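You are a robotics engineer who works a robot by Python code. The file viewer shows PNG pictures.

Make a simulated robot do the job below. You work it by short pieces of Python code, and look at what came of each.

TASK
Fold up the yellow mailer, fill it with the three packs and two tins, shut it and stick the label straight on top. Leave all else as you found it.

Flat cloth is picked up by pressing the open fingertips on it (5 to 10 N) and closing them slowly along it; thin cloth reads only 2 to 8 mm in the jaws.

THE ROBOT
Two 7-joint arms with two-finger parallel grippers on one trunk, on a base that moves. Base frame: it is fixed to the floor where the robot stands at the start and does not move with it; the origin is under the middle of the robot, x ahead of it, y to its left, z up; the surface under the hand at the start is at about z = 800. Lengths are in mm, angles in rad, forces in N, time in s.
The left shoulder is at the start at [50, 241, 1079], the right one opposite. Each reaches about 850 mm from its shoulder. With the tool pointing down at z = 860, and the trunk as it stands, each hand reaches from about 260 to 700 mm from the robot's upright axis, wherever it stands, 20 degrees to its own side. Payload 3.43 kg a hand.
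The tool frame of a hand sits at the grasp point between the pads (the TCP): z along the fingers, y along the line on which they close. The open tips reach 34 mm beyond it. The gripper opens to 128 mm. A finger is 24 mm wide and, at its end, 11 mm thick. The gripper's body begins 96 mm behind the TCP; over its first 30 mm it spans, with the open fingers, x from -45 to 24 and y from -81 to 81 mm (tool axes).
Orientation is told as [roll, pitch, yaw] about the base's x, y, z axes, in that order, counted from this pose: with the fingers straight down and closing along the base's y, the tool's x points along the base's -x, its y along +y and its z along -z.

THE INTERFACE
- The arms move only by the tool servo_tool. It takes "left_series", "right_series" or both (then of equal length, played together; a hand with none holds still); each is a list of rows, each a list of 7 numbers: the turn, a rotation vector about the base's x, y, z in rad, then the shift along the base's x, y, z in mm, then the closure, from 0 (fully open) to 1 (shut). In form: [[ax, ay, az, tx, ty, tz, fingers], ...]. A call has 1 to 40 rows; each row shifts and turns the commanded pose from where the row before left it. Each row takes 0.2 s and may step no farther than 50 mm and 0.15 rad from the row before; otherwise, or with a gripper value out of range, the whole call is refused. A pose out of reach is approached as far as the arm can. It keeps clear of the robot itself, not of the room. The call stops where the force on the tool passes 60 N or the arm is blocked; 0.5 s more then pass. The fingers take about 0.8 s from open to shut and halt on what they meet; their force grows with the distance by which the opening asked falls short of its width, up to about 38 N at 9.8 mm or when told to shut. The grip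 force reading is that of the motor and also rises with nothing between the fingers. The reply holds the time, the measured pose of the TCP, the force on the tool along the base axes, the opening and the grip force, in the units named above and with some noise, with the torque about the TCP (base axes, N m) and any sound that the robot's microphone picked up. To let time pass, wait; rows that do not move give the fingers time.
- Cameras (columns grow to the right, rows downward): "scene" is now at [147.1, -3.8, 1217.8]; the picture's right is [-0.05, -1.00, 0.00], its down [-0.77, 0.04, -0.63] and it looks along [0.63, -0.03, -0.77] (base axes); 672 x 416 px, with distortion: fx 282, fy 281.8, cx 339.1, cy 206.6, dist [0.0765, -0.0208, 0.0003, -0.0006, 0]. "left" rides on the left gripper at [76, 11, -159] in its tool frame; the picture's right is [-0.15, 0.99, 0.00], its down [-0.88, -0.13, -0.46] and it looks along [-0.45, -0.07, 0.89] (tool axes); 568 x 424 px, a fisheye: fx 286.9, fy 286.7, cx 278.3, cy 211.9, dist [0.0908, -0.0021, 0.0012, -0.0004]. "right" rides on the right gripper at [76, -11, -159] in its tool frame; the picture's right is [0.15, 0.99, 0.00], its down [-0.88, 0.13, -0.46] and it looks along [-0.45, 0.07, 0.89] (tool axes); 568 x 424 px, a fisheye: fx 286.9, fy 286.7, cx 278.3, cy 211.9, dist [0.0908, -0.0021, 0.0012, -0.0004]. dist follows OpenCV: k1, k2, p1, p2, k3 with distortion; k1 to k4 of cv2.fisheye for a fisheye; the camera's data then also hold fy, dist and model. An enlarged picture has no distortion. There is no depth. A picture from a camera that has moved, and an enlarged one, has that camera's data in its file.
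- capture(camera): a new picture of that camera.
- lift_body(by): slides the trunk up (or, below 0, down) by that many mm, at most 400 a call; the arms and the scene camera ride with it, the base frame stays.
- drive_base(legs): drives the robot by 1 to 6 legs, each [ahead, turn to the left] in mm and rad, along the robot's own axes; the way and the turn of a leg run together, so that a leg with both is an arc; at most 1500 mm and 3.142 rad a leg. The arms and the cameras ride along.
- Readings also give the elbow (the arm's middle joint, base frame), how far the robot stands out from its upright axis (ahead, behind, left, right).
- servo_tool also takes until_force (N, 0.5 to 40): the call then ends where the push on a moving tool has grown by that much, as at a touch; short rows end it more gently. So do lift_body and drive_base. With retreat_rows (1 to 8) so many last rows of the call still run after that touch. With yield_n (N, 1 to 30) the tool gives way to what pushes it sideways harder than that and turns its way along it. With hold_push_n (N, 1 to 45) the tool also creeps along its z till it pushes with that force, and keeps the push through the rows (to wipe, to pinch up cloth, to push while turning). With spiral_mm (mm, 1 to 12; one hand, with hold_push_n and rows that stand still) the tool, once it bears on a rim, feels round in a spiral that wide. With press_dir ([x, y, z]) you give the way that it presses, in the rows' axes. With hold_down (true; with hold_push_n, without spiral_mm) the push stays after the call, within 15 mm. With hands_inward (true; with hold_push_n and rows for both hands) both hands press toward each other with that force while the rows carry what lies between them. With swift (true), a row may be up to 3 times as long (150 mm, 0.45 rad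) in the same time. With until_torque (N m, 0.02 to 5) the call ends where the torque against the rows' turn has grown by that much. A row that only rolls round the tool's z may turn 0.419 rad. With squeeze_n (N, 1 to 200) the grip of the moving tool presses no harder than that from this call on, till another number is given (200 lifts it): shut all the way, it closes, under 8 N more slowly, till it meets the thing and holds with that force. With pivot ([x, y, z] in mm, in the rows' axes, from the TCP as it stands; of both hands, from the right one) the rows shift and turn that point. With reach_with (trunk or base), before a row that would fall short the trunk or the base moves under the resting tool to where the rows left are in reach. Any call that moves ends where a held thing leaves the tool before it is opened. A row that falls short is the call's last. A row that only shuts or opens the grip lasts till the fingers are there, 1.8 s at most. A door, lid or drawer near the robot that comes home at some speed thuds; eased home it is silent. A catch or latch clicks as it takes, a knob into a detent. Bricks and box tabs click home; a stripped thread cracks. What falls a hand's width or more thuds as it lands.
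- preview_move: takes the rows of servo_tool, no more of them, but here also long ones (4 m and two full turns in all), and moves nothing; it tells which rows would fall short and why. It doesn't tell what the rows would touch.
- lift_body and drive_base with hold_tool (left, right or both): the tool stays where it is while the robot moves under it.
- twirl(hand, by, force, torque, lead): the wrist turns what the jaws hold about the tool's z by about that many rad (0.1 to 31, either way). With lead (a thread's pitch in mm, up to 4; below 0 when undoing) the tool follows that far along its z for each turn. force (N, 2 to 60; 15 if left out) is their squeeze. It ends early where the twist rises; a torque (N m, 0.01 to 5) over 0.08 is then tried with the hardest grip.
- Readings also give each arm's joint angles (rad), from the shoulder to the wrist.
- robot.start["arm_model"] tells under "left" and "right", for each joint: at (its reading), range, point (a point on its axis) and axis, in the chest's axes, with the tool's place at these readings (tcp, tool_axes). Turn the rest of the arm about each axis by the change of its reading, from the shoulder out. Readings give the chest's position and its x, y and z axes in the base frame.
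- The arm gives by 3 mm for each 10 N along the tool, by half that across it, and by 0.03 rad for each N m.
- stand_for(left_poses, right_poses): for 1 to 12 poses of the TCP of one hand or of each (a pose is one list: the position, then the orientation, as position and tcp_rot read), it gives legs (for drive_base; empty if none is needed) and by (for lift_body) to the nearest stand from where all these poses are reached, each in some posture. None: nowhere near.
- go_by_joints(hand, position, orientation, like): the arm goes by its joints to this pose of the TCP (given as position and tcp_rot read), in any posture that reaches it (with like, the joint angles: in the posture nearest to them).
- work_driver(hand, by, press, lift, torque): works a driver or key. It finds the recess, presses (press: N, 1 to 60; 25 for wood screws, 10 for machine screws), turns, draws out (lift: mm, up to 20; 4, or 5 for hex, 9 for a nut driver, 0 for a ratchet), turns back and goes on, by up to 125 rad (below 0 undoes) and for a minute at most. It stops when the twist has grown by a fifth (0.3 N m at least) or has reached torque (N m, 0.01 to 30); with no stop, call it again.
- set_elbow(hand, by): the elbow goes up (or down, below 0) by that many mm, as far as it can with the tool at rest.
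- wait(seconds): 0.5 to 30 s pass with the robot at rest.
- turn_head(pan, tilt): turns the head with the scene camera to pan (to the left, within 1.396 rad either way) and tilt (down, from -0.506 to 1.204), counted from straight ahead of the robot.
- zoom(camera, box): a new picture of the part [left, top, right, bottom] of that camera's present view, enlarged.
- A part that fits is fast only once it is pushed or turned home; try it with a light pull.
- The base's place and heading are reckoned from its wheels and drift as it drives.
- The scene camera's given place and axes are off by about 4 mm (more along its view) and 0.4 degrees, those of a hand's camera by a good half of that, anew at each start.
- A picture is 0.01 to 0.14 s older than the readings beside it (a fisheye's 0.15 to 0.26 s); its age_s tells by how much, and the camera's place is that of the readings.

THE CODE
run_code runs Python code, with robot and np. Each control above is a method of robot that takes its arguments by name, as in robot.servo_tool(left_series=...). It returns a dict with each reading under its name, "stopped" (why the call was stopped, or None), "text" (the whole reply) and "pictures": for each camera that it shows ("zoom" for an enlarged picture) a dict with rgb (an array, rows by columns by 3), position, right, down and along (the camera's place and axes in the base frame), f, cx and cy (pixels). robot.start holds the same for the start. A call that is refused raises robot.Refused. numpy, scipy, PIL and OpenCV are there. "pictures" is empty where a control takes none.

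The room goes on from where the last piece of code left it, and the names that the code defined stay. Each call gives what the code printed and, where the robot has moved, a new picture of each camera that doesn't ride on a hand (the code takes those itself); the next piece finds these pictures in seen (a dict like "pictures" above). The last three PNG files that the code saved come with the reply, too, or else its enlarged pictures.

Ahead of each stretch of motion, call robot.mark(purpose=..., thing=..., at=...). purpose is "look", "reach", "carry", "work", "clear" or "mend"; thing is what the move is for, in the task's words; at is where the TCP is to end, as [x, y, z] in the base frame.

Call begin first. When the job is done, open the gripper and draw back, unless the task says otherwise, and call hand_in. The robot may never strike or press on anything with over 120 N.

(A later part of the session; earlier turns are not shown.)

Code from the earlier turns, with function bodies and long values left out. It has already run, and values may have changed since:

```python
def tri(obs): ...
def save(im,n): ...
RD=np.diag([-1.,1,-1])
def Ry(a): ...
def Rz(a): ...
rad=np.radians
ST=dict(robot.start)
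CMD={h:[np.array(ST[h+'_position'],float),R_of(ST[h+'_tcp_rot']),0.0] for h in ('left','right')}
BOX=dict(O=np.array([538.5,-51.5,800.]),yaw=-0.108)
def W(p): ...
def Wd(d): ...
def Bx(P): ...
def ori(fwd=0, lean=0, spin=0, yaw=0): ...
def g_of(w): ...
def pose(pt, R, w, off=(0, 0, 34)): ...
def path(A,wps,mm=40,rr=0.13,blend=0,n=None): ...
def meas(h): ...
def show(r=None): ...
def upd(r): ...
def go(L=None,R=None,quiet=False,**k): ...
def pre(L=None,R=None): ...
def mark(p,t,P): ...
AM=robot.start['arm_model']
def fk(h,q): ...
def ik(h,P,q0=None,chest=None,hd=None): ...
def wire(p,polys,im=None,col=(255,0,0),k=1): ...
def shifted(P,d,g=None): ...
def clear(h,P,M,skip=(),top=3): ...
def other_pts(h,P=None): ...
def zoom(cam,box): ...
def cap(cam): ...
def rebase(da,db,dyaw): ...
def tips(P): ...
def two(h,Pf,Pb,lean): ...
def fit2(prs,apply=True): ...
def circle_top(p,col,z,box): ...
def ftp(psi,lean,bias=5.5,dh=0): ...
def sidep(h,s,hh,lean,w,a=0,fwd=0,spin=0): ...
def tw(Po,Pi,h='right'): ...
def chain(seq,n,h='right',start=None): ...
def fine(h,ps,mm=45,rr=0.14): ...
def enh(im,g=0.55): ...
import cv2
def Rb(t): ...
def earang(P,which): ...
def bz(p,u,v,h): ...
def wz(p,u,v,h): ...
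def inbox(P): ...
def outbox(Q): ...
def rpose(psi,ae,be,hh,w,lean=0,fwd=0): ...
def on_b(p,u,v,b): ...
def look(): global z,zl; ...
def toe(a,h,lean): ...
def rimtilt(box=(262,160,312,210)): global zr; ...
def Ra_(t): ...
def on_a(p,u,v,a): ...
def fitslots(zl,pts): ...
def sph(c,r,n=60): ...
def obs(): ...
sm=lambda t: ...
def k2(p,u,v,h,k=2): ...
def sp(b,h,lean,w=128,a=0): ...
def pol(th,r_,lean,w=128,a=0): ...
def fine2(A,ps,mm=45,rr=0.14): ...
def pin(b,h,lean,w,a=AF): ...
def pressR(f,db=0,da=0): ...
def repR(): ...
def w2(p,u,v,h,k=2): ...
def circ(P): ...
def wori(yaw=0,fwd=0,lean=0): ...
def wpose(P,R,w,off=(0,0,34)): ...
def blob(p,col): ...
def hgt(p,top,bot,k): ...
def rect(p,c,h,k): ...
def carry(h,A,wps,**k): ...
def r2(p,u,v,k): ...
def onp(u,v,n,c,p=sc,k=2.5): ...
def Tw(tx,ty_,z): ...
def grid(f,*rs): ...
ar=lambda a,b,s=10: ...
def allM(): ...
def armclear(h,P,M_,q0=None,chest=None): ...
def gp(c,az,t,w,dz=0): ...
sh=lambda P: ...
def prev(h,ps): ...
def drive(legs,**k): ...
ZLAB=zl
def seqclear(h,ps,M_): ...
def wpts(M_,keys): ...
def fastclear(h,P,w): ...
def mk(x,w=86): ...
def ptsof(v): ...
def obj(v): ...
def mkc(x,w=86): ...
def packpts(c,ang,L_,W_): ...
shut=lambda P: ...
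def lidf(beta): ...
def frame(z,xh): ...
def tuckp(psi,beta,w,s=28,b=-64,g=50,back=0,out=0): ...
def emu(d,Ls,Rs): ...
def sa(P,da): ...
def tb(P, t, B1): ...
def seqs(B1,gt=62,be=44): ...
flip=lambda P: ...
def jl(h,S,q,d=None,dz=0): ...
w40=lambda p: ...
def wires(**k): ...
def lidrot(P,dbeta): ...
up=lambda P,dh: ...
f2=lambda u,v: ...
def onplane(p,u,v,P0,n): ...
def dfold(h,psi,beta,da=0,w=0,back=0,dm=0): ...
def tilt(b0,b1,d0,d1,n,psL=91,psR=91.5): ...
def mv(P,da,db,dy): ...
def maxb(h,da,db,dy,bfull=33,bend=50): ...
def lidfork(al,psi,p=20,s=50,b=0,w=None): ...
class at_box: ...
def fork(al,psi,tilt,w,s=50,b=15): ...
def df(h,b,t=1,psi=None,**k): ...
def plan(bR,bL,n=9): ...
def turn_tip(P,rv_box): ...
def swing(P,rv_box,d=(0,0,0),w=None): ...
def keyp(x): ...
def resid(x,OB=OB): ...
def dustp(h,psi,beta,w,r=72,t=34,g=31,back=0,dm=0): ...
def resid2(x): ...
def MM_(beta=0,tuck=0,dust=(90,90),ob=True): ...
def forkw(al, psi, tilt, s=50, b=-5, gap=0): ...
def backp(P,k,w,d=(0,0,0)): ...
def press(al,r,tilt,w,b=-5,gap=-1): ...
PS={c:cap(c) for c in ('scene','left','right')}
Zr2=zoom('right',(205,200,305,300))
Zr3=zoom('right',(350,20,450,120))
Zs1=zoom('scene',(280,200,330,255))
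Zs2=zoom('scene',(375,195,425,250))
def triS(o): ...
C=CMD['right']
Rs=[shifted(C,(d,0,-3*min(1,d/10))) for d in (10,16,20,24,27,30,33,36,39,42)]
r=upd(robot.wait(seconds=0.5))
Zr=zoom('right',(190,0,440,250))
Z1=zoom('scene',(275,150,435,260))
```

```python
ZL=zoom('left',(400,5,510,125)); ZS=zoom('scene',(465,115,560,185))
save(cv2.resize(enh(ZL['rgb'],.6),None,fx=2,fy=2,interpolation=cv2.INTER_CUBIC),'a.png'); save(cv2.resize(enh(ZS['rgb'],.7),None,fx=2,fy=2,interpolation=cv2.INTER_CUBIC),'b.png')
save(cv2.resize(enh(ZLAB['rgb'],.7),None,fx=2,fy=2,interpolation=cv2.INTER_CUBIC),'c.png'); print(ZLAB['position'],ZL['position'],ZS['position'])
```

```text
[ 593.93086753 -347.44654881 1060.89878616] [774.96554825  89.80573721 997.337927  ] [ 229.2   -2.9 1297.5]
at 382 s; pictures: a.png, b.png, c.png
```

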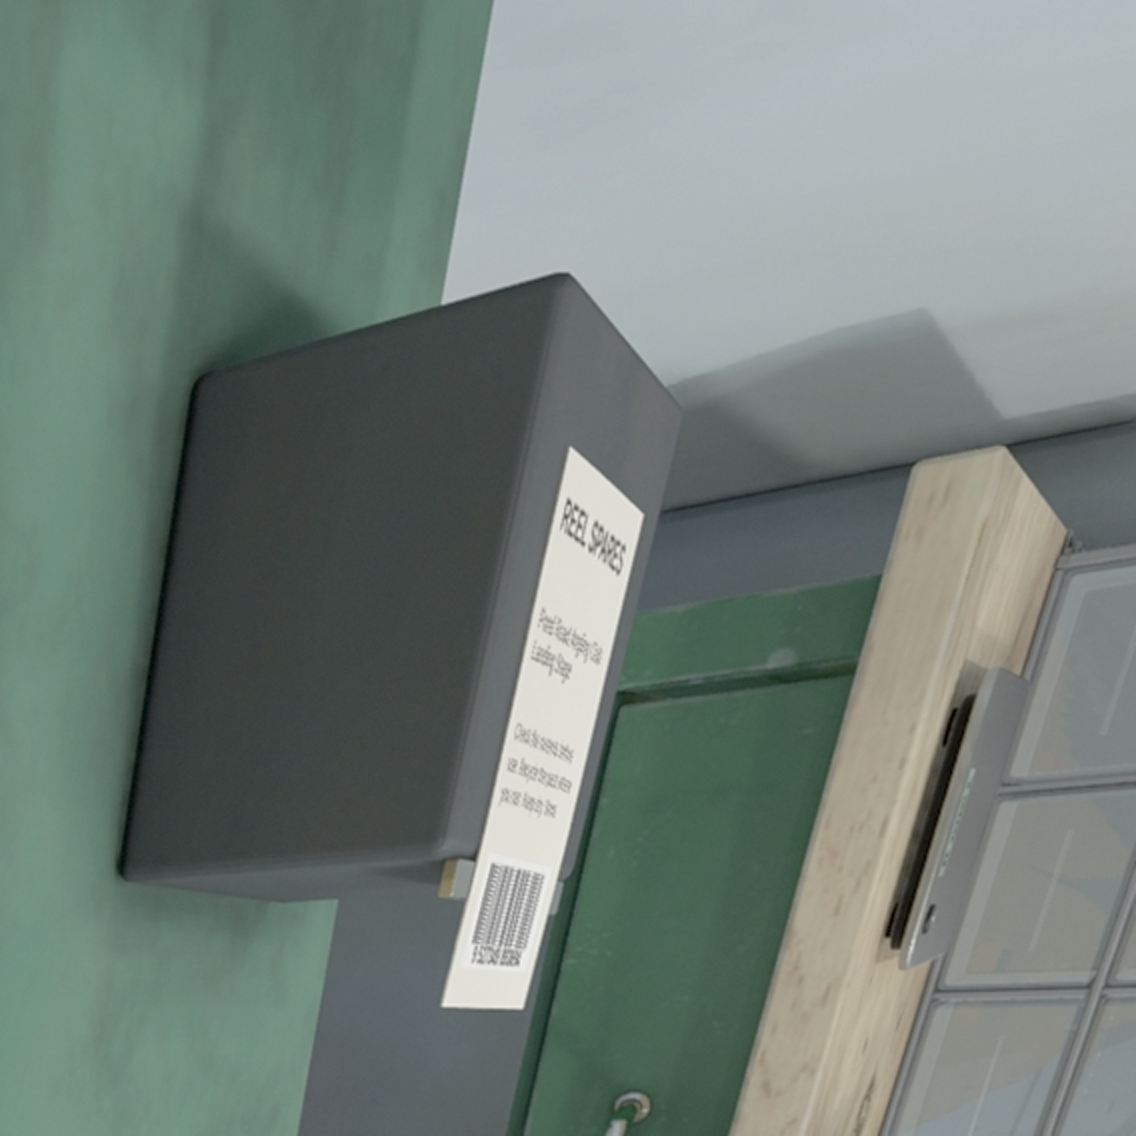

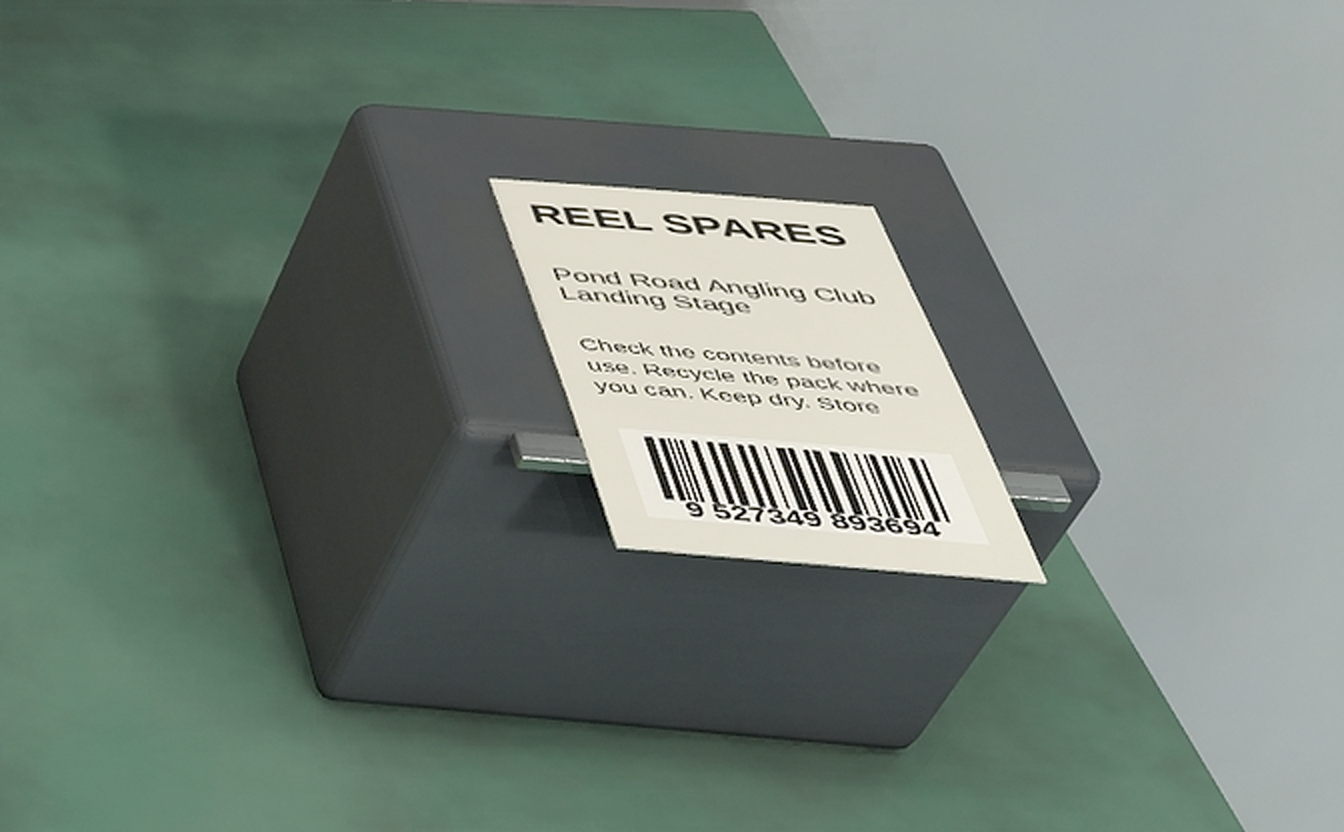

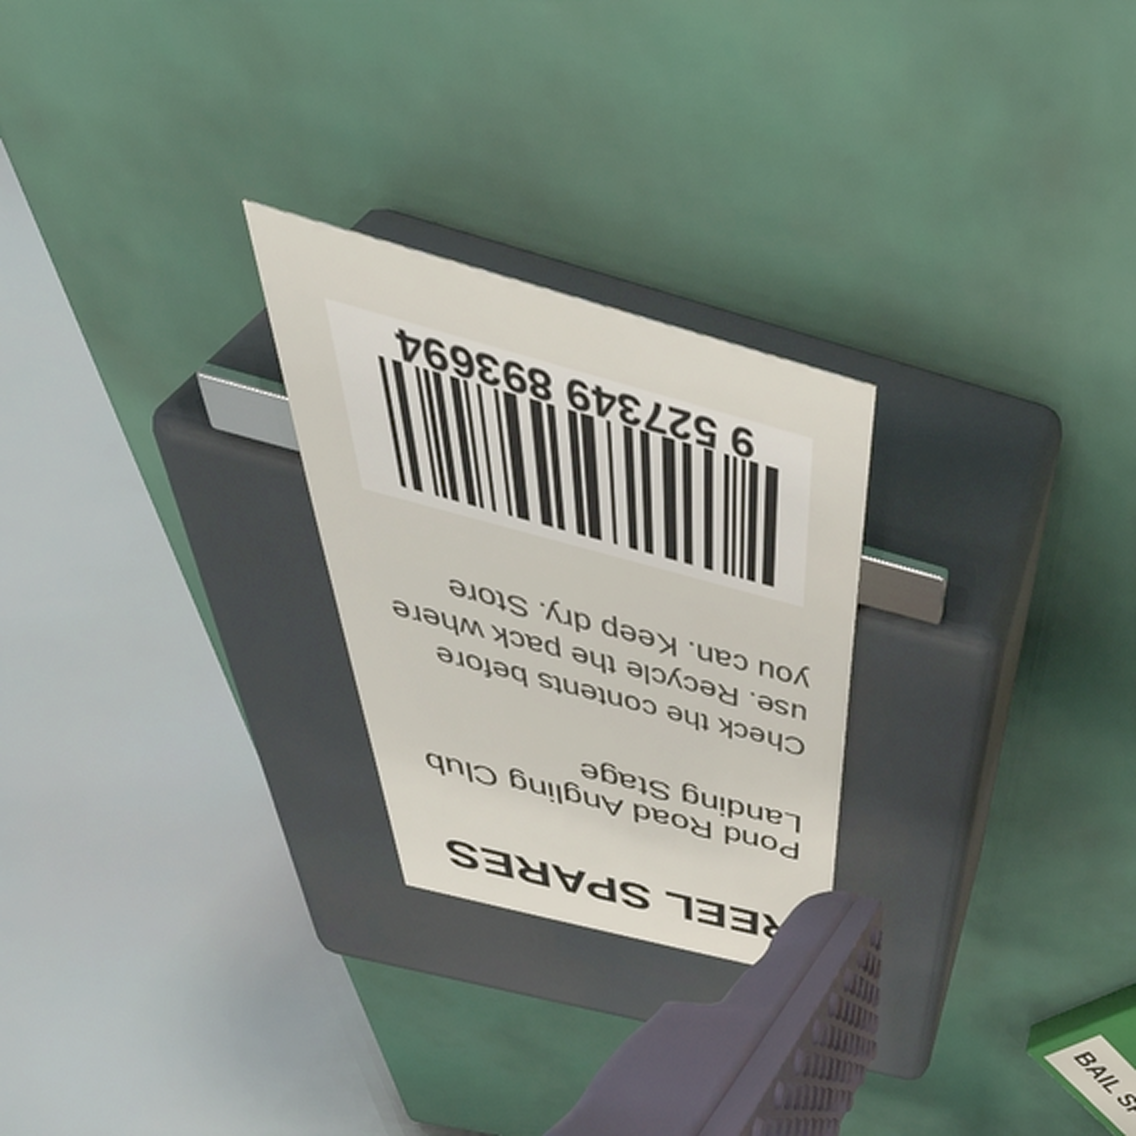

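```python
LP={'NL':[(ZL,441,1006),(ZS,617,548),(ZLAB,875,385)],'NR':[(ZL,523,1009),(ZS,1047,583),(ZLAB,243,200)],'FL':[(ZL,569,446),(ZS,489,178)],'FR':[(ZL,644,514),(ZS,875,206),(ZLAB,406,884)],'barL':[(ZL,450,898),(ZS,519,457),(ZLAB,947,573)],'barR':[(ZS,1069,499),(ZLAB,197,371)]}
LT={}
for k,o in LP.items():
    X,e=tri([(p,*f2(u,v)) for p,u,v in o]); LT[k]=X; print(k,X.round(1),e)
    if len(o)==3: print('    hands only',tri([(p,*f2(u,v)) for p,u,v in (o[0],o[2])])[0].round(1),' L+S',tri([(p,*f2(u,v)) for p,u,v in o[:2]])[0].round(1))
for h in (72,75):
  for nm,Z in (('S',ZS),('R',ZLAB),('L',ZL)):
    pts={k:w2(Z,*[(u,v) for p,u,v in o if p is Z][0],h) for k,o in LP.items() if any(p is Z for p,_,_ in o)}
    d=pts['FR']-pts['NR']; e=pts['NL']-pts['NR']
    print(h,nm,{k:v[:2].round(1).tolist() for k,v in pts.items()},'len',np.linalg.norm(d).round(1),'wid',np.linalg.norm(e).round(1),'yaw',np.arctan2(d[1],d[0]).round(3),(np.arctan2(e[1],e[0])-np.pi/2).round(3))
```

```text
NL [ 684.5 -396.4  873.1] [0.7, 0.7, 0.9]
    hands only [ 684.3 -397.   873.1]  L+S [ 684.9 -395.8  873.4]
NR [ 669.4 -471.1  873.7] [0.5, 1.6, 1.8]
    hands only [ 668.9 -473.1  873. ]  L+S [ 670.1 -469.6  874. ]
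FL [ 795.5 -416.2  874.6] [0.3, 0.3]
FR [ 781.4 -493.2  874.5] [0.3, 1.9, 1.8]
    hands only [ 781.2 -495.2  874.2]  L+S [ 781.  -490.4  875. ]
barL [ 710.1 -388.6  873.4] [0.4, 1.0, 1.0]
    hands only [ 709.8 -389.4  873.4]  L+S [ 710.3 -387.4  873.9]
barR [ 688.5 -484.   877.1] [2.0, 2.0]
72 S {'NL': [685.8, -396.6], 'NR': [671.9, -471.6], 'FL': [798.6, -418.5], 'FR': [784.8, -493.8], 'barL': [712.0, -388.9], 'barR': [694.4, -487.4]} len 115.0 wid 76.2 yaw -0.194 -0.183
72 R {'NL': [684.1, -397.0], 'NR': [668.6, -473.4], 'FR': [783.9, -497.2], 'barL': [710.1, -389.5], 'barR': [690.4, -489.9]} len 117.7 wid 77.9 yaw -0.204 -0.2
72 L {'NL': [683.9, -402.9], 'NR': [668.4, -479.3], 'FL': [796.2, -428.3], 'FR': [781.2, -504.8], 'barL': [709.3, -395.6]} len 115.6 wid 78.0 yaw -0.223 -0.2
75 S {'NL': [682.6, -393.8], 'NR': [668.8, -468.3], 'FL': [794.6, -415.5], 'FR': [780.8, -490.3], 'barL': [708.6, -386.2], 'barR': [691.1, -484.0]} len 114.2 wid 75.7 yaw -0.194 -0.183
75 R {'NL': [682.7, -396.3], 'NR': [667.5, -471.4], 'FR': [780.8, -494.8], 'barL': [708.3, -388.9], 'barR': [688.8, -487.7]} len 115.8 wid 76.7 yaw -0.204 -0.2
75 L {'NL': [686.0, -391.1], 'NR': [670.9, -465.6], 'FL': [795.7, -415.9], 'FR': [781.0, -490.6], 'barL': [710.9, -384.0]} len 112.9 wid 76.1 yaw -0.223 -0.2
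at 382 s; pictures: none, as the robot has not moved
```

```python
rebase(6.5,0,0)
LY=-0.195; LN=np.array([677.0,-434.3,874.0]); LD=np.array([np.cos(LY),np.sin(LY),0])
def labp(depth,dh,fw,w,yaw=None):
    R=Rz(LY if yaw is None else yaw)@Ry(-rad(fw))@Rz(rad(90))@RD
    return wpose(LN+depth*LD+[0,0,dh],R,w)
M=MM_(89,87)
C=CMD['right']; 
Rs=[shifted(C,(-14,0,3)),shifted(C,(-24,-8,32)),shifted(C,(-30,-25,70),g_of(70))]
C=CMD['left']; WL=pose((50,45,175),ori(15,-5,180),36)
Ls=path(C,[shifted(C,(7,6,14)),shifted(C,(8,22,65)),WL],mm=35,rr=0.13,blend=25)
print([clear('left',P,M,top=1)[0] for P in Ls]); print([clear('right',P,M,top=1)[0] for P in Rs])
Rp=Rs+[Rs[-1]]*(len(Ls)-len(Rs)); print([clear('left',a,{'oth':other_pts('right',b)},top=1)[0][0] for a,b in zip(Ls,Rp)])
pre(Ls,Rp)
q0,_=ik('right',Rs[-1]); PG=labp(-45,45,80,26); q1,e=ik('right',PG,[0,0.8,-0.2,1.9,-0.4,-0.6,-0.3]); print(q0.round(2),q1.round(2),e)
ch=np.array(ST['chest position']); Rc=np.array(ST['chest axes']).T
M['oth']=other_pts('left',WL)
def jpath(h,q0,q1,M,w,n=12):
    for t in np.linspace(0,1,n+1):
        q=q0+(q1-q0)*t; a,b,pts=fk(h,q); P=[ch+Rc@a,Rc@b,g_of(w)]
        print(round(t,2),(P[0]+P[1]@[0,0,34]).round(),'wr',(ch+Rc@pts[5]).round(),'el',(ch+Rc@pts[3]).round(),clear(h,P,M,top=1))
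jpath('right',q0,q1,M,70)
```

```text
[(6, 'b', 'tip+'), (20, 'b', 'tip-'), (36, 'b', 'tip-'), (45, 'lid', 'tip-'), (55, 'lid', 'tip-'), (65, 'lid', 'tip-'), (77, 'lid', 'tip-'), (89, 'lid', 'tip-')]
[(11, 'f', 'tip-'), (28, 'f', 'tip-'), (63, 'f', 'tip-')]
[62, 75, 95, 74, 54, 38, 26, 12]
every row is in reach
[ 2.23  0.35 -2.14  1.99 -1.54  1.04 -0.01] [-0.3   0.91 -0.02  2.1  -0.39 -0.65 -0.3 ] 0.0008538149272536177
0.0 [563. -73. 955.] wr [ 454.  -72. 1202.] el [ 371. -330. 1332.] [(12, 'oth', 'hous')]
0.08 [496.  20. 930.] wr [ 448.  -62. 1183.] el [ 397. -343. 1278.] [(34, 'oth', 'hous')]
0.17 [440.  96. 949.] wr [ 446.  -62. 1168.] el [ 411. -356. 1222.] [(49, 'oth', 'hous')]
0.25 [411. 147. 998.] wr [ 448.  -70. 1155.] el [ 412. -369. 1165.] [(54, 'oth', 'hous')]
0.33 [ 415.  168. 1059.] wr [ 453.  -87. 1140.] el [ 402. -382. 1110.] [(50, 'oth', 'hous')]
0.42 [ 451.  159. 1114.] wr [ 459. -111. 1121.] el [ 380. -395. 1060.] [(32, 'oth', 'cam')]
0.5 [ 508.  120. 1148.] wr [ 463. -142. 1098.] el [ 349. -408. 1017.] [(28, 'oth', 'cam')]
0.58 [ 573.   55. 1153.] wr [ 463. -178. 1071.] el [ 311. -421.  983.] [(-6, 'oth', 'tip+')]
0.67 [ 630.  -30. 1130.] wr [ 457. -217. 1042.] el [ 267. -435.  959.] [(-6, 'oth', 'tip-')]
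0.75 [ 669. -127. 1085.] wr [ 443. -258. 1015.] el [ 221. -447.  946.] [(47, 'oth', 'tip-')]
0.83 [ 682. -230. 1028.] wr [ 423. -299.  992.] el [ 174. -460.  944.] [(97, 'i-1', 'hous')]
0.92 [ 669. -331.  970.] wr [ 399. -338.  975.] el [ 130. -471.  952.] [(60, 'disp', 'tip+')]
1.0 [ 633. -426.  919.] wr [ 372. -374.  966.] el [  92. -483.  969.] [(55, 'disp', 'tip+')]
at 382 s; pictures: scene
```

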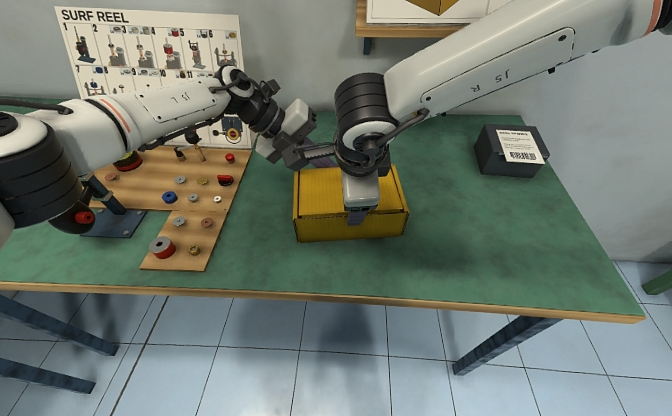

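```python
rng=np.random.default_rng(0); rg=np.array(AM['right']['range'])
def fam(P,n=120):
    S=[]
    for i in range(n):
        q,e=ik('right',P,rg[:,0]+rng.random(7)*(rg[:,1]-rg[:,0]))
        if e<0.5 and not any(np.abs(q-s_).max()<0.45 for s_ in S): S.append(q)
    return sorted(S,key=lambda q:(np.sign(q[5]),q[2]))
for nm,P in (('disp',labp(16,0,81,10)),('box',wpose(W((-39,-24,97)),Rz(BOX['yaw'])@Ry(-rad(81))@Rz(rad(90))@RD,10))):
    for fl in (0,1):
        print(nm,fl)
        for q in fam(flip(P) if fl else P,70): print('   ',q.round(2),(ch+Rc@fk('right',q)[2][3]).round())
print(ST['right_joint angles'])
```

```text
disp 0
    [ 1.64  1.06 -2.55  1.79 -0.58 -1.1   0.94] [ 289. -506. 1153.]
    [ 1.19  1.21 -1.94  1.79 -0.65 -0.96  0.7 ] [ 242. -524. 1105.]
    [ 0.55  1.21 -1.15  1.79 -0.68 -0.81  0.47] [ 202. -523. 1054.]
    [-0.05  0.75 -0.16  1.79 -0.48 -0.48 -0.33] [ 137. -448.  928.]
    [-0.06  0.54  0.03  1.79 -0.21 -0.4  -0.81] [ 132. -400.  892.]
    [-0.04  0.33  0.2   1.79  0.15 -0.4  -1.38] [ 138. -344.  866.]
    [ 0.02  0.14  0.35  1.79  0.43 -0.46 -1.87] [ 154. -288.  852.]
    [ 0.41 -0.38  0.97  1.79  0.68 -0.85 -2.82] [ 259. -140.  893.]
    [ 1.38 -0.38  2.17  1.79  0.35 -1.34  2.56] [ 417. -141. 1090.]
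    [ 1.48  1.15 -2.31  1.79  2.52  1.03 -2.31] [ 267. -516. 1132.]
    [ 0.52  1.2  -1.1   1.79  2.46  0.8  -2.69] [ 199. -522. 1051.]
    [-0.02  0.84 -0.25  1.79  2.59  0.52  2.98] [ 143. -467.  947.]
    [-0.06  0.6  -0.02  1.79  2.84  0.42  2.48] [ 132. -415.  902.]
    [-0.01  0.24  0.27  1.79 -2.84  0.42  1.51] [ 144. -317.  858.]
    [ 0.22 -0.21  0.7   1.79 -2.47  0.68  0.62] [ 211. -188.  863.]
    [ 1.45 -0.33  2.26  1.79 -2.84  1.36 -0.66] [ 425. -155. 1108.]
disp 1
    [ 1.54  1.12 -2.4   1.79 -0.61 -1.06 -2.28] [ 275. -513. 1139.]
    [ 0.97  1.23 -1.66  1.79 -0.67 -0.91 -2.52] [ 227. -526. 1088.]
    [ 0.21  1.1  -0.68  1.79 -0.67 -0.7  -2.88] [ 174. -510. 1012.]
    [-0.02  0.84 -0.25  1.79 -0.55 -0.52  2.98] [ 143. -467.  947.]
    [-0.06  0.55  0.02  1.79 -0.22 -0.4   2.35] [ 132. -401.  893.]
    [-0.04  0.36  0.18  1.79  0.11 -0.39  1.83] [ 136. -350.  868.]
    [ 0.01  0.17  0.33  1.79  0.4  -0.45  1.34] [ 151. -297.  853.]
    [ 0.11 -0.07  0.54  1.79  0.61 -0.58  0.86] [ 183. -229.  852.]
    [ 0.39 -0.36  0.93  1.79  0.68 -0.83  0.36] [ 253. -145.  888.]
    [ 1.64 -0.12  2.55  1.79  0.12 -1.43 -0.95] [ 440. -215. 1163.]
    [ 1.26  1.2  -2.03  1.79  2.49  0.97  0.73] [ 247. -523. 1111.]
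    [ 0.78  1.23 -1.43  1.79  2.46  0.87  0.56] [ 216. -525. 1073.]
    [ 0.29  1.14 -0.81  1.79  2.46  0.73  0.33] [ 183. -515. 1026.]
    [-0.    0.88 -0.3   1.79  2.56  0.55 -0.09] [ 147. -475.  956.]
    [-0.06  0.6  -0.02  1.79  2.84  0.42 -0.66] [ 132. -415.  902.]
    [-0.01  0.24  0.27  1.79 -2.84  0.42 -1.63] [ 144. -317.  858.]
    [ 0.34 -0.33  0.87  1.79 -2.46  0.79 -2.72] [ 242. -155.  881.]
    [ 1.45 -0.33  2.26  1.79 -2.84  1.36  2.48] [ 425. -155. 1108.]
box 0
    [ 1.65 -0.04 -2.52  2.12  0.19 -1.95  1.04] [ 440. -216. 1165.]
    [ 1.3   0.3  -2.18  2.12 -0.28 -1.93  0.5 ] [ 417. -317. 1067.]
    [ 0.66  0.48 -1.55  2.12 -0.74 -1.61 -0.06] [ 305. -367.  935.]
    [-0.15  0.11 -0.75  2.12 -1.05 -0.91 -0.63] [  99. -261.  850.]
    [-0.48 -0.38 -0.43  2.12 -0.9  -0.38 -1.2 ] [  17. -115.  897.]
    [ 0.96  0.45 -1.84  2.12  2.57  1.78 -2.98] [ 362. -358.  989.]
    [ 0.13  0.34 -1.02  2.12  2.18  1.21  2.73] [ 179. -326.  864.]
    [-0.48 -0.38 -0.43  2.12  2.24  0.38  1.95] [  17. -115.  897.]
box 1
    [ 0.97  0.45 -1.85  2.13 -0.56 -1.78 -2.98] [ 363. -358.  990.]
    [ 0.35  0.43 -1.24  2.13 -0.88 -1.4   2.88] [ 235. -353.  889.]
    [-0.27 -0.03 -0.63  2.13 -1.06 -0.74  2.38] [  64. -216.  855.]
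    [ 1.12  0.4  -2.    2.13  2.69  1.86  0.3 ] [ 389. -345. 1022.]
    [ 0.34  0.43 -1.23  2.12  2.26  1.39 -0.27] [ 232. -352.  887.]
    [-0.46 -0.36 -0.44  2.12  2.21  0.4  -1.16] [  18. -121.  893.]
[2.054, 0.204, -2.204, 1.815, -1.646, 0.96, 0.024]
at 382 s; pictures: none, as the robot has not moved
```

```python
M=MM_(89,87); M['oth']=other_pts('left',pose((85,70,130),ori(5,-30,180),20))
for st in (shifted(CMD['right'],(-30,-25,70)),shifted(CMD['right'],(-20,-110,80))):
    q0,_=ik('right',st)
    for seed in ([1.5,1.12,-2.4,1.79,-0.6,-1.06,0.87],[0.8,1.2,-1.5,1.9,-0.6,-0.9,0.5]):
        PG=labp(-40,40,76,26); q1,e=ik('right',PG,seed); print(q0.round(2),q1.round(2),round(e,1))
        jpath('right',q0,q1,M,70,8)
```

```text
[ 2.23  0.35 -2.14  1.99 -1.54  1.04 -0.01] [ 1.69  1.39 -2.37  2.11 -0.48 -0.97  0.55] 0.0
0.0 [563. -73. 955.] wr [ 454.  -72. 1202.] el [ 371. -330. 1332.] [(63, 'f', 'tip-')]
0.12 [539. -42. 931.] wr [ 470. -114. 1182.] el [ 370. -368. 1306.] [(52, 'lid', 'tip+')]
0.25 [533. -15. 933.] wr [ 480. -156. 1157.] el [ 363. -404. 1280.] [(41, 'lid', 'tip+')]
0.38 [550.  -5. 952.] wr [ 482. -198. 1129.] el [ 350. -437. 1253.] [(45, 'lid', 'tip+')]
0.5 [588. -26. 973.] wr [ 477. -239. 1098.] el [ 330. -467. 1227.] [(56, 'lid', 'tip+')]
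0.62 [633. -84. 985.] wr [ 464. -278. 1066.] el [ 304. -493. 1203.] [(60, 'lid', 'tip+')]
0.75 [ 669. -177.  978.] wr [ 443. -314. 1035.] el [ 273. -514. 1181.] [(59, 'i-1', 'tip+')]
0.88 [ 675. -297.  952.] wr [ 415. -347. 1006.] el [ 238. -530. 1164.] [(68, 'disp', 'tip+')]
1.0 [ 638. -427.  914.] wr [ 381. -376.  979.] el [ 199. -542. 1152.] [(52, 'disp', 'tip+')]
[ 2.23  0.35 -2.14  1.99 -1.54  1.04 -0.01] [ 0.85  1.44 -1.46  2.11 -0.46 -0.91  0.4 ] 0.0
0.0 [563. -73. 955.] wr [ 454.  -72. 1202.] el [ 371. -330. 1332.] [(63, 'f', 'tip-')]
0.12 [517.  -5. 929.] wr [ 465. -100. 1176.] el [ 383. -369. 1282.] [(47, 'lid', 'tip+')]
0.25 [498.  46. 946.] wr [ 473. -132. 1147.] el [ 381. -406. 1232.] [(51, 'f', 'tip+')]
0.38 [516.  62. 981.] wr [ 476. -169. 1115.] el [ 366. -440. 1186.] [(68, 'lid', 'tip+')]
0.5 [ 565.   34. 1009.] wr [ 472. -209. 1080.] el [ 338. -470. 1147.] [(85, 'lid', 'tip+')]
0.62 [ 623.  -39. 1014.] wr [ 460. -251. 1047.] el [ 301. -496. 1120.] [(65, 'i-1', 'rail')]
0.75 [ 667. -150.  991.] wr [ 440. -294. 1017.] el [ 258. -517. 1106.] [(62, 'i-1', 'fin+')]
0.88 [ 674. -285.  952.] wr [ 413. -336.  994.] el [ 215. -533. 1106.] [(81, 'disp', 'tip+')]
1.0 [ 638. -427.  914.] wr [ 381. -376.  979.] el [ 175. -544. 1120.] [(52, 'disp', 'tip+')]
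[ 2.3   0.61 -2.23  2.07 -1.56  1.03 -0.21] [ 1.69  1.39 -2.37  2.11 -0.48 -0.97  0.55] 0.0
0.0 [ 572. -158.  965.] wr [ 463. -157. 1212.] el [ 334. -404. 1324.] [(67, 'o-1', 'tip-')]
0.12 [ 550. -111.  939.] wr [ 471. -187. 1186.] el [ 332. -429. 1297.] [(58, 'f', 'tip-')]
0.25 [544. -73. 940.] wr [ 474. -217. 1157.] el [ 326. -453. 1270.] [(50, 'lid', 'tip+')]
0.38 [560. -56. 957.] wr [ 472. -246. 1126.] el [ 314. -474. 1244.] [(52, 'lid', 'tip+')]
0.5 [593. -70. 976.] wr [ 464. -275. 1095.] el [ 298. -493. 1220.] [(60, 'lid', 'tip+')]
0.62 [ 634. -119.  986.] wr [ 451. -303. 1064.] el [ 278. -509. 1198.] [(62, 'd-1', 'tip+')]
0.75 [ 665. -202.  978.] wr [ 433. -329. 1034.] el [ 255. -523. 1179.] [(76, 'i-1', 'tip+')]
0.88 [ 670. -309.  952.] wr [ 409. -353. 1005.] el [ 228. -534. 1163.] [(60, 'disp', 'tip+')]
1.0 [ 638. -427.  914.] wr [ 381. -376.  979.] el [ 199. -542. 1152.] [(52, 'disp', 'tip+')]
[ 2.3   0.61 -2.23  2.07 -1.56  1.03 -0.21] [ 0.85  1.44 -1.46  2.11 -0.46 -0.91  0.4 ] 0.0
0.0 [ 572. -158.  965.] wr [ 463. -157. 1212.] el [ 334. -404. 1324.] [(67, 'o-1', 'tip-')]
0.12 [536. -78. 937.] wr [ 469. -174. 1180.] el [ 344. -430. 1277.] [(57, 'lid', 'tip+')]
0.25 [521. -20. 948.] wr [ 472. -195. 1147.] el [ 342. -454. 1230.] [(53, 'lid', 'tip+')]
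0.38 [537.   3. 978.] wr [ 470. -221. 1113.] el [ 329. -476. 1188.] [(68, 'lid', 'tip+')]
0.5 [ 577.  -17. 1004.] wr [ 463. -249. 1080.] el [ 306. -495. 1153.] [(82, 'lid', 'tip+')]
0.62 [ 627.  -79. 1009.] wr [ 450. -280. 1048.] el [ 276. -512. 1128.] [(79, 'i-1', 'rail')]
0.75 [ 664. -178.  989.] wr [ 431. -312. 1019.] el [ 242. -525. 1114.] [(66, 'i-1', 'tip+')]
0.88 [ 670. -299.  953.] wr [ 408. -344.  996.] el [ 207. -536. 1111.] [(70, 'disp', 'tip+')]
1.0 [ 638. -427.  914.] wr [ 381. -376.  979.] el [ 175. -544. 1120.] [(52, 'disp', 'tip+')]
at 382 s; pictures: none, as the robot has not moved
```

```python
M=MM_(89,87)
C=CMD['right']
Rs=[shifted(C,(-13,0,3))]+path(shifted(C,(-13,0,3)),[shifted(C,(-22,-25,45),g_of(80)),shifted(turn_tip(C,(0,-0.12,0)),(-5,-190,85),g_of(30))],mm=42,rr=0.13,blend=40)
C=CMD['left']; WL=pose((50,62,165),ori(15,-10,180),36)
Ls=path(C,[shifted(C,(7,6,14)),shifted(C,(8,26,62)),WL],mm=35,rr=0.13,blend=25)
n=max(len(Ls),len(Rs)); Ls+=[Ls[-1]]*(n-len(Ls)); Rs+=[Rs[-1]]*(n-len(Rs))
c1=[clear('left',P,M,top=1)[0][0] for P in Ls]; c2=[clear('right',P,M,top=1)[0][0] for P in Rs]; c3=[clear('left',a,{'oth':other_pts('right',b)},top=1)[0][0] for a,b in zip(Ls,Rs)]
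print(c1,c2,c3); r=pre(Ls,Rs)
if 'every row' in r['text'] and min(c1+c2)>=5 and min(c3)>25:
    mark('clear','yellow mailer',Rs[-1])
    r=go(Ls,Rs); r=upd(robot.wait(seconds=0.5))
    PS={c:cap(c) for c in ('scene','left','right')}
    Z1=zoom('scene',(275,150,435,260)); save(cv2.resize(enh(Z1['rgb'],.7),None,fx=2,fy=2,interpolation=cv2.INTER_CUBIC),'a.png')
    for c in ('left','right'): save(wire(PS[c],wires(beta=90,tuck=87,dust=(90,90)),k=2),f'{c}.png')
    print(ST['right_joint angles'])
```

```text
[6, 20, 34, 43, 53, 64, 77] [10, 25, 40, 45, 54, 76, 106] [62, 79, 99, 117, 124, 122, 126]
every row is in reach
t 384.0 stopped: None
  left tip(box) [ 48.9  63.5 166.1] dcmd [-1.2  1.5  1.1] drot [ 0.002 -0.001  0.   ] F(box) [-0.3  0.1 -0.2] M [0.0, 0.01, 0.0] w 36.3 gf 0.0
  right tip(box) [ -28.6 -190.2  170.8] dcmd [-0.3  3.3  0.9] drot [0.001 0.001 0.001] F(box) [ 0.7 -0.7 -0.3] M [-0.01, 0.04, 0.02] w 30.4 gf 0.1
  | left joints allow a turn about the tool's z of: [4.014, -2.269]
  | right joints allow a turn about the tool's z of: [3.316, -2.618]
  | stops so far: 1, the hardest at 61 N
[2.211, 0.944, -2.159, 2.164, -1.817, 1.124, -0.321]
at 385 s; pictures: scene, a.png, left.png, right.png
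```

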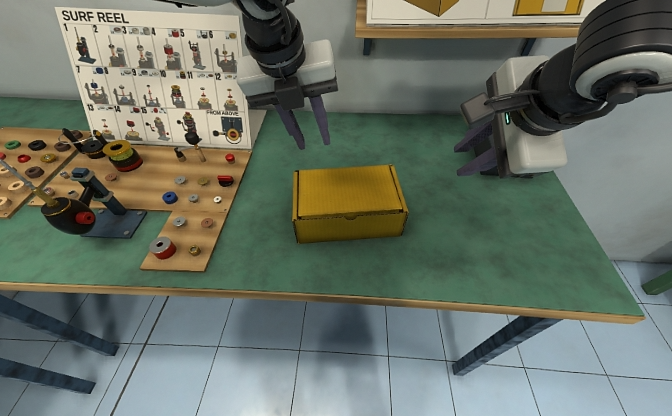

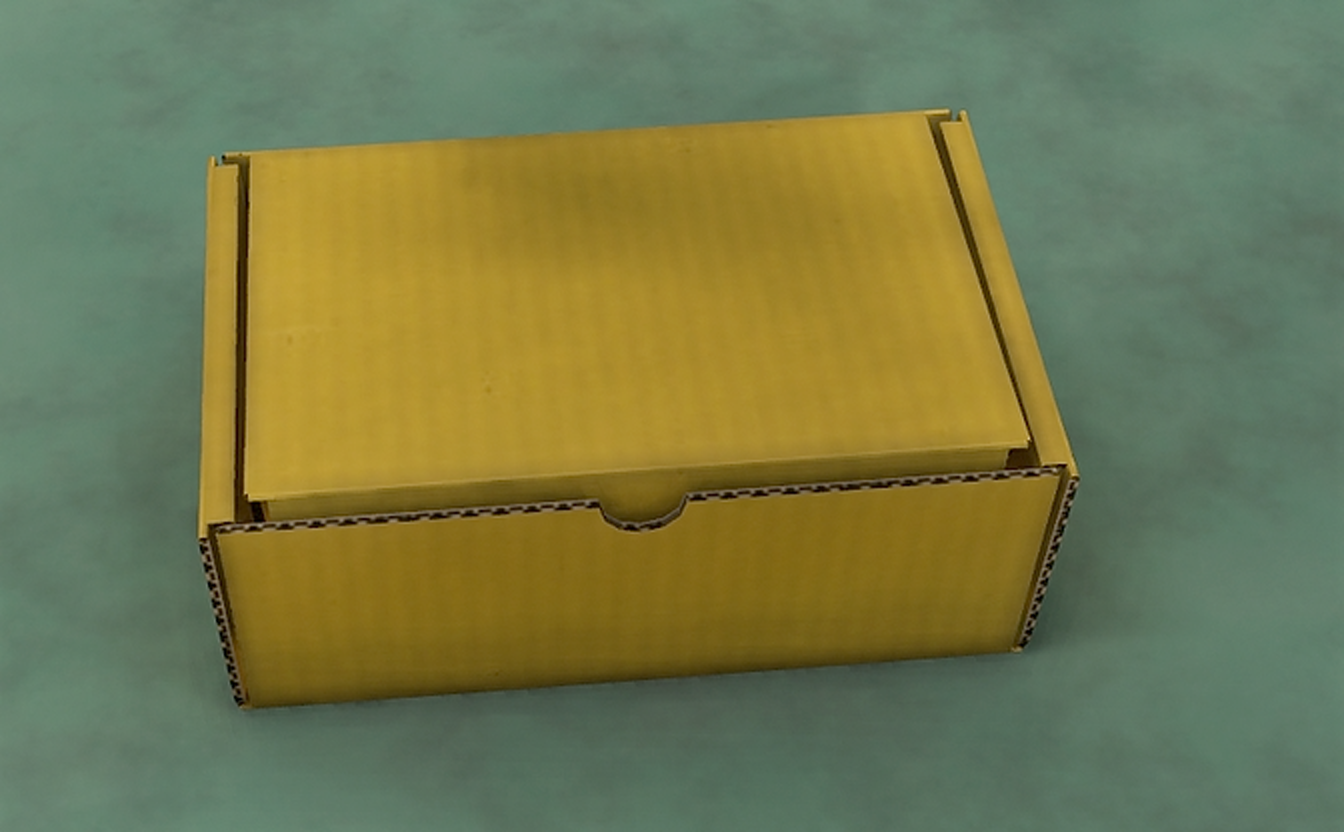

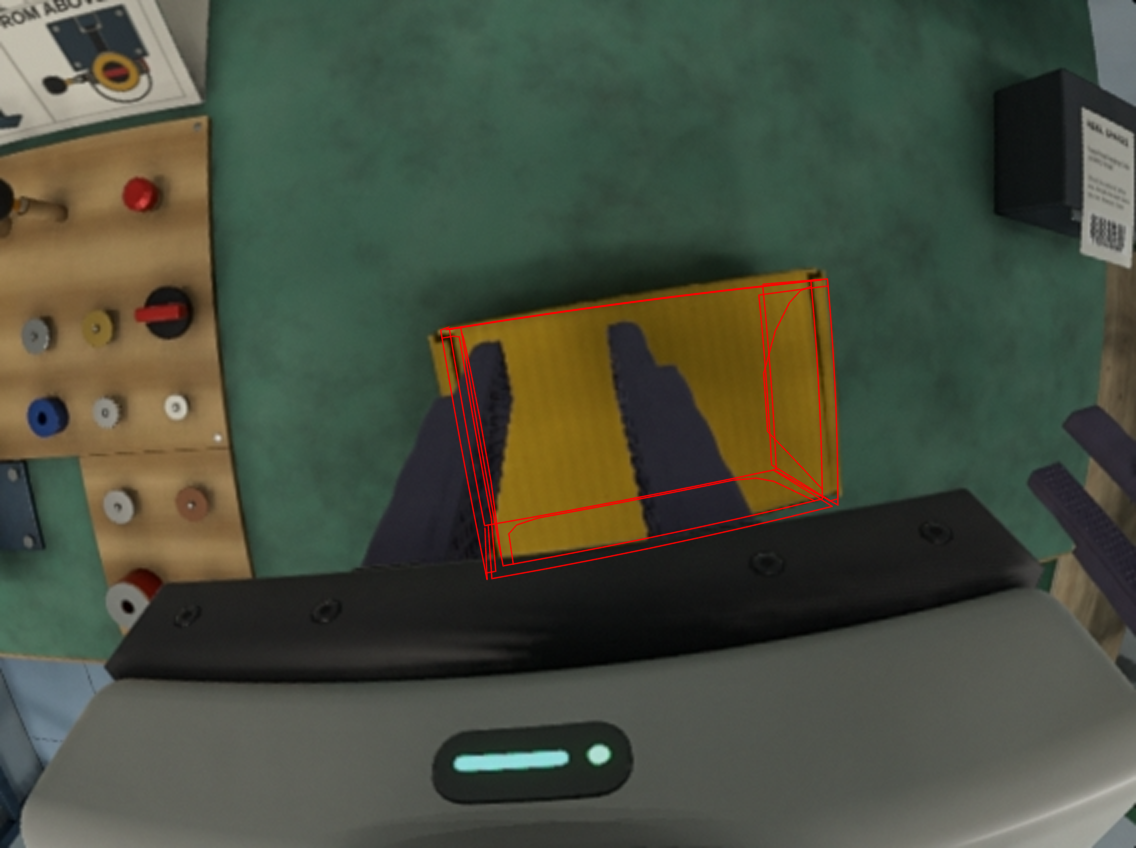

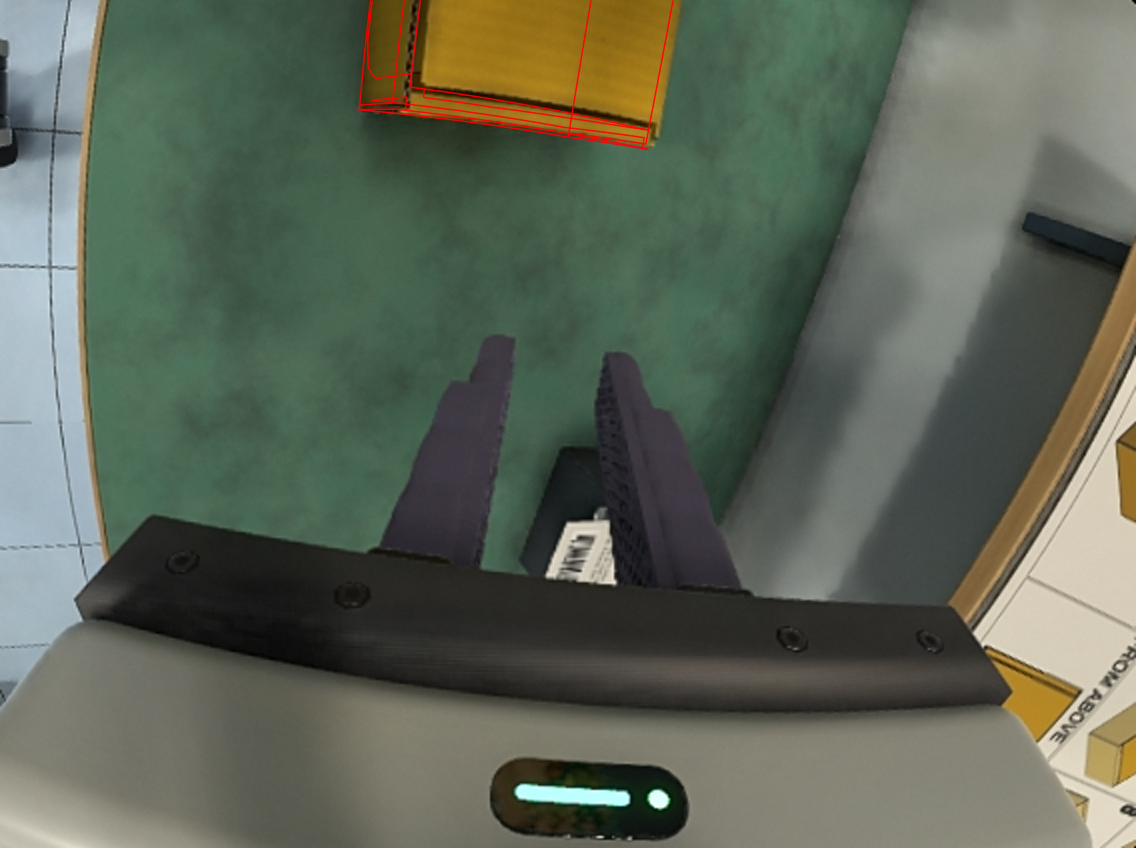

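```python
ZL=zoom('left',(205,100,430,300)); ZR=zoom('right',(170,0,350,90))
save(cv2.resize(enh(ZL['rgb'],.55),None,fx=2,fy=2,interpolation=cv2.INTER_CUBIC),'a.png'); save(cv2.resize(enh(ZR['rgb'],.7),None,fx=2,fy=2,interpolation=cv2.INTER_CUBIC),'b.png')
q0=np.array(ST['right_joint angles']); ch=np.array(ST['chest position']); Rc=np.array(ST['chest axes']).T
M=MM_(89,87); M['oth']=other_pts('left')
for seed in ([1.7,1.39,-2.37,2.11,-0.48,-0.97,0.55],):
    PG=labp(-36,30,77,30); q1,e=ik('right',PG,seed); print(q0.round(2),q1.round(2),round(e,1)); jpath('right',q0,q1,M,30,8)
```

```text
[ 2.21  0.94 -2.16  2.16 -1.82  1.12 -0.32] [ 1.64  1.34 -2.38  2.06 -0.54 -1.01  0.63] 0.0
0.0 [ 588. -236.  973.] wr [ 450. -234. 1205.] el [ 292. -482. 1269.] [(106, 'i-1', 'tip-')]
0.12 [ 564. -179.  939.] wr [ 455. -253. 1175.] el [ 289. -492. 1250.] [(53, 'o-1', 'tip-')]
0.25 [ 553. -131.  935.] wr [ 457. -271. 1144.] el [ 284. -501. 1231.] [(47, 'd-1', 'tip+')]
0.38 [ 562. -105.  948.] wr [ 455. -289. 1113.] el [ 276. -509. 1214.] [(51, 'lid', 'tip+')]
0.5 [ 590. -109.  965.] wr [ 449. -307. 1082.] el [ 267. -516. 1198.] [(61, 'lid', 'tip+')]
0.62 [ 627. -148.  974.] wr [ 439. -325. 1050.] el [ 256. -523. 1184.] [(65, 'i-1', 'tip+')]
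0.75 [ 659. -220.  966.] wr [ 424. -343. 1020.] el [ 243. -529. 1172.] [(89, 'i-1', 'tip+')]
0.88 [ 668. -317.  940.] wr [ 406. -360.  991.] el [ 229. -534. 1161.] [(61, 'disp', 'tip+')]
1.0 [ 642. -427.  904.] wr [ 384. -376.  965.] el [ 214. -539. 1152.] [(44, 'disp', 'tip+')]
at 385 s; pictures: a.png, b.png
```

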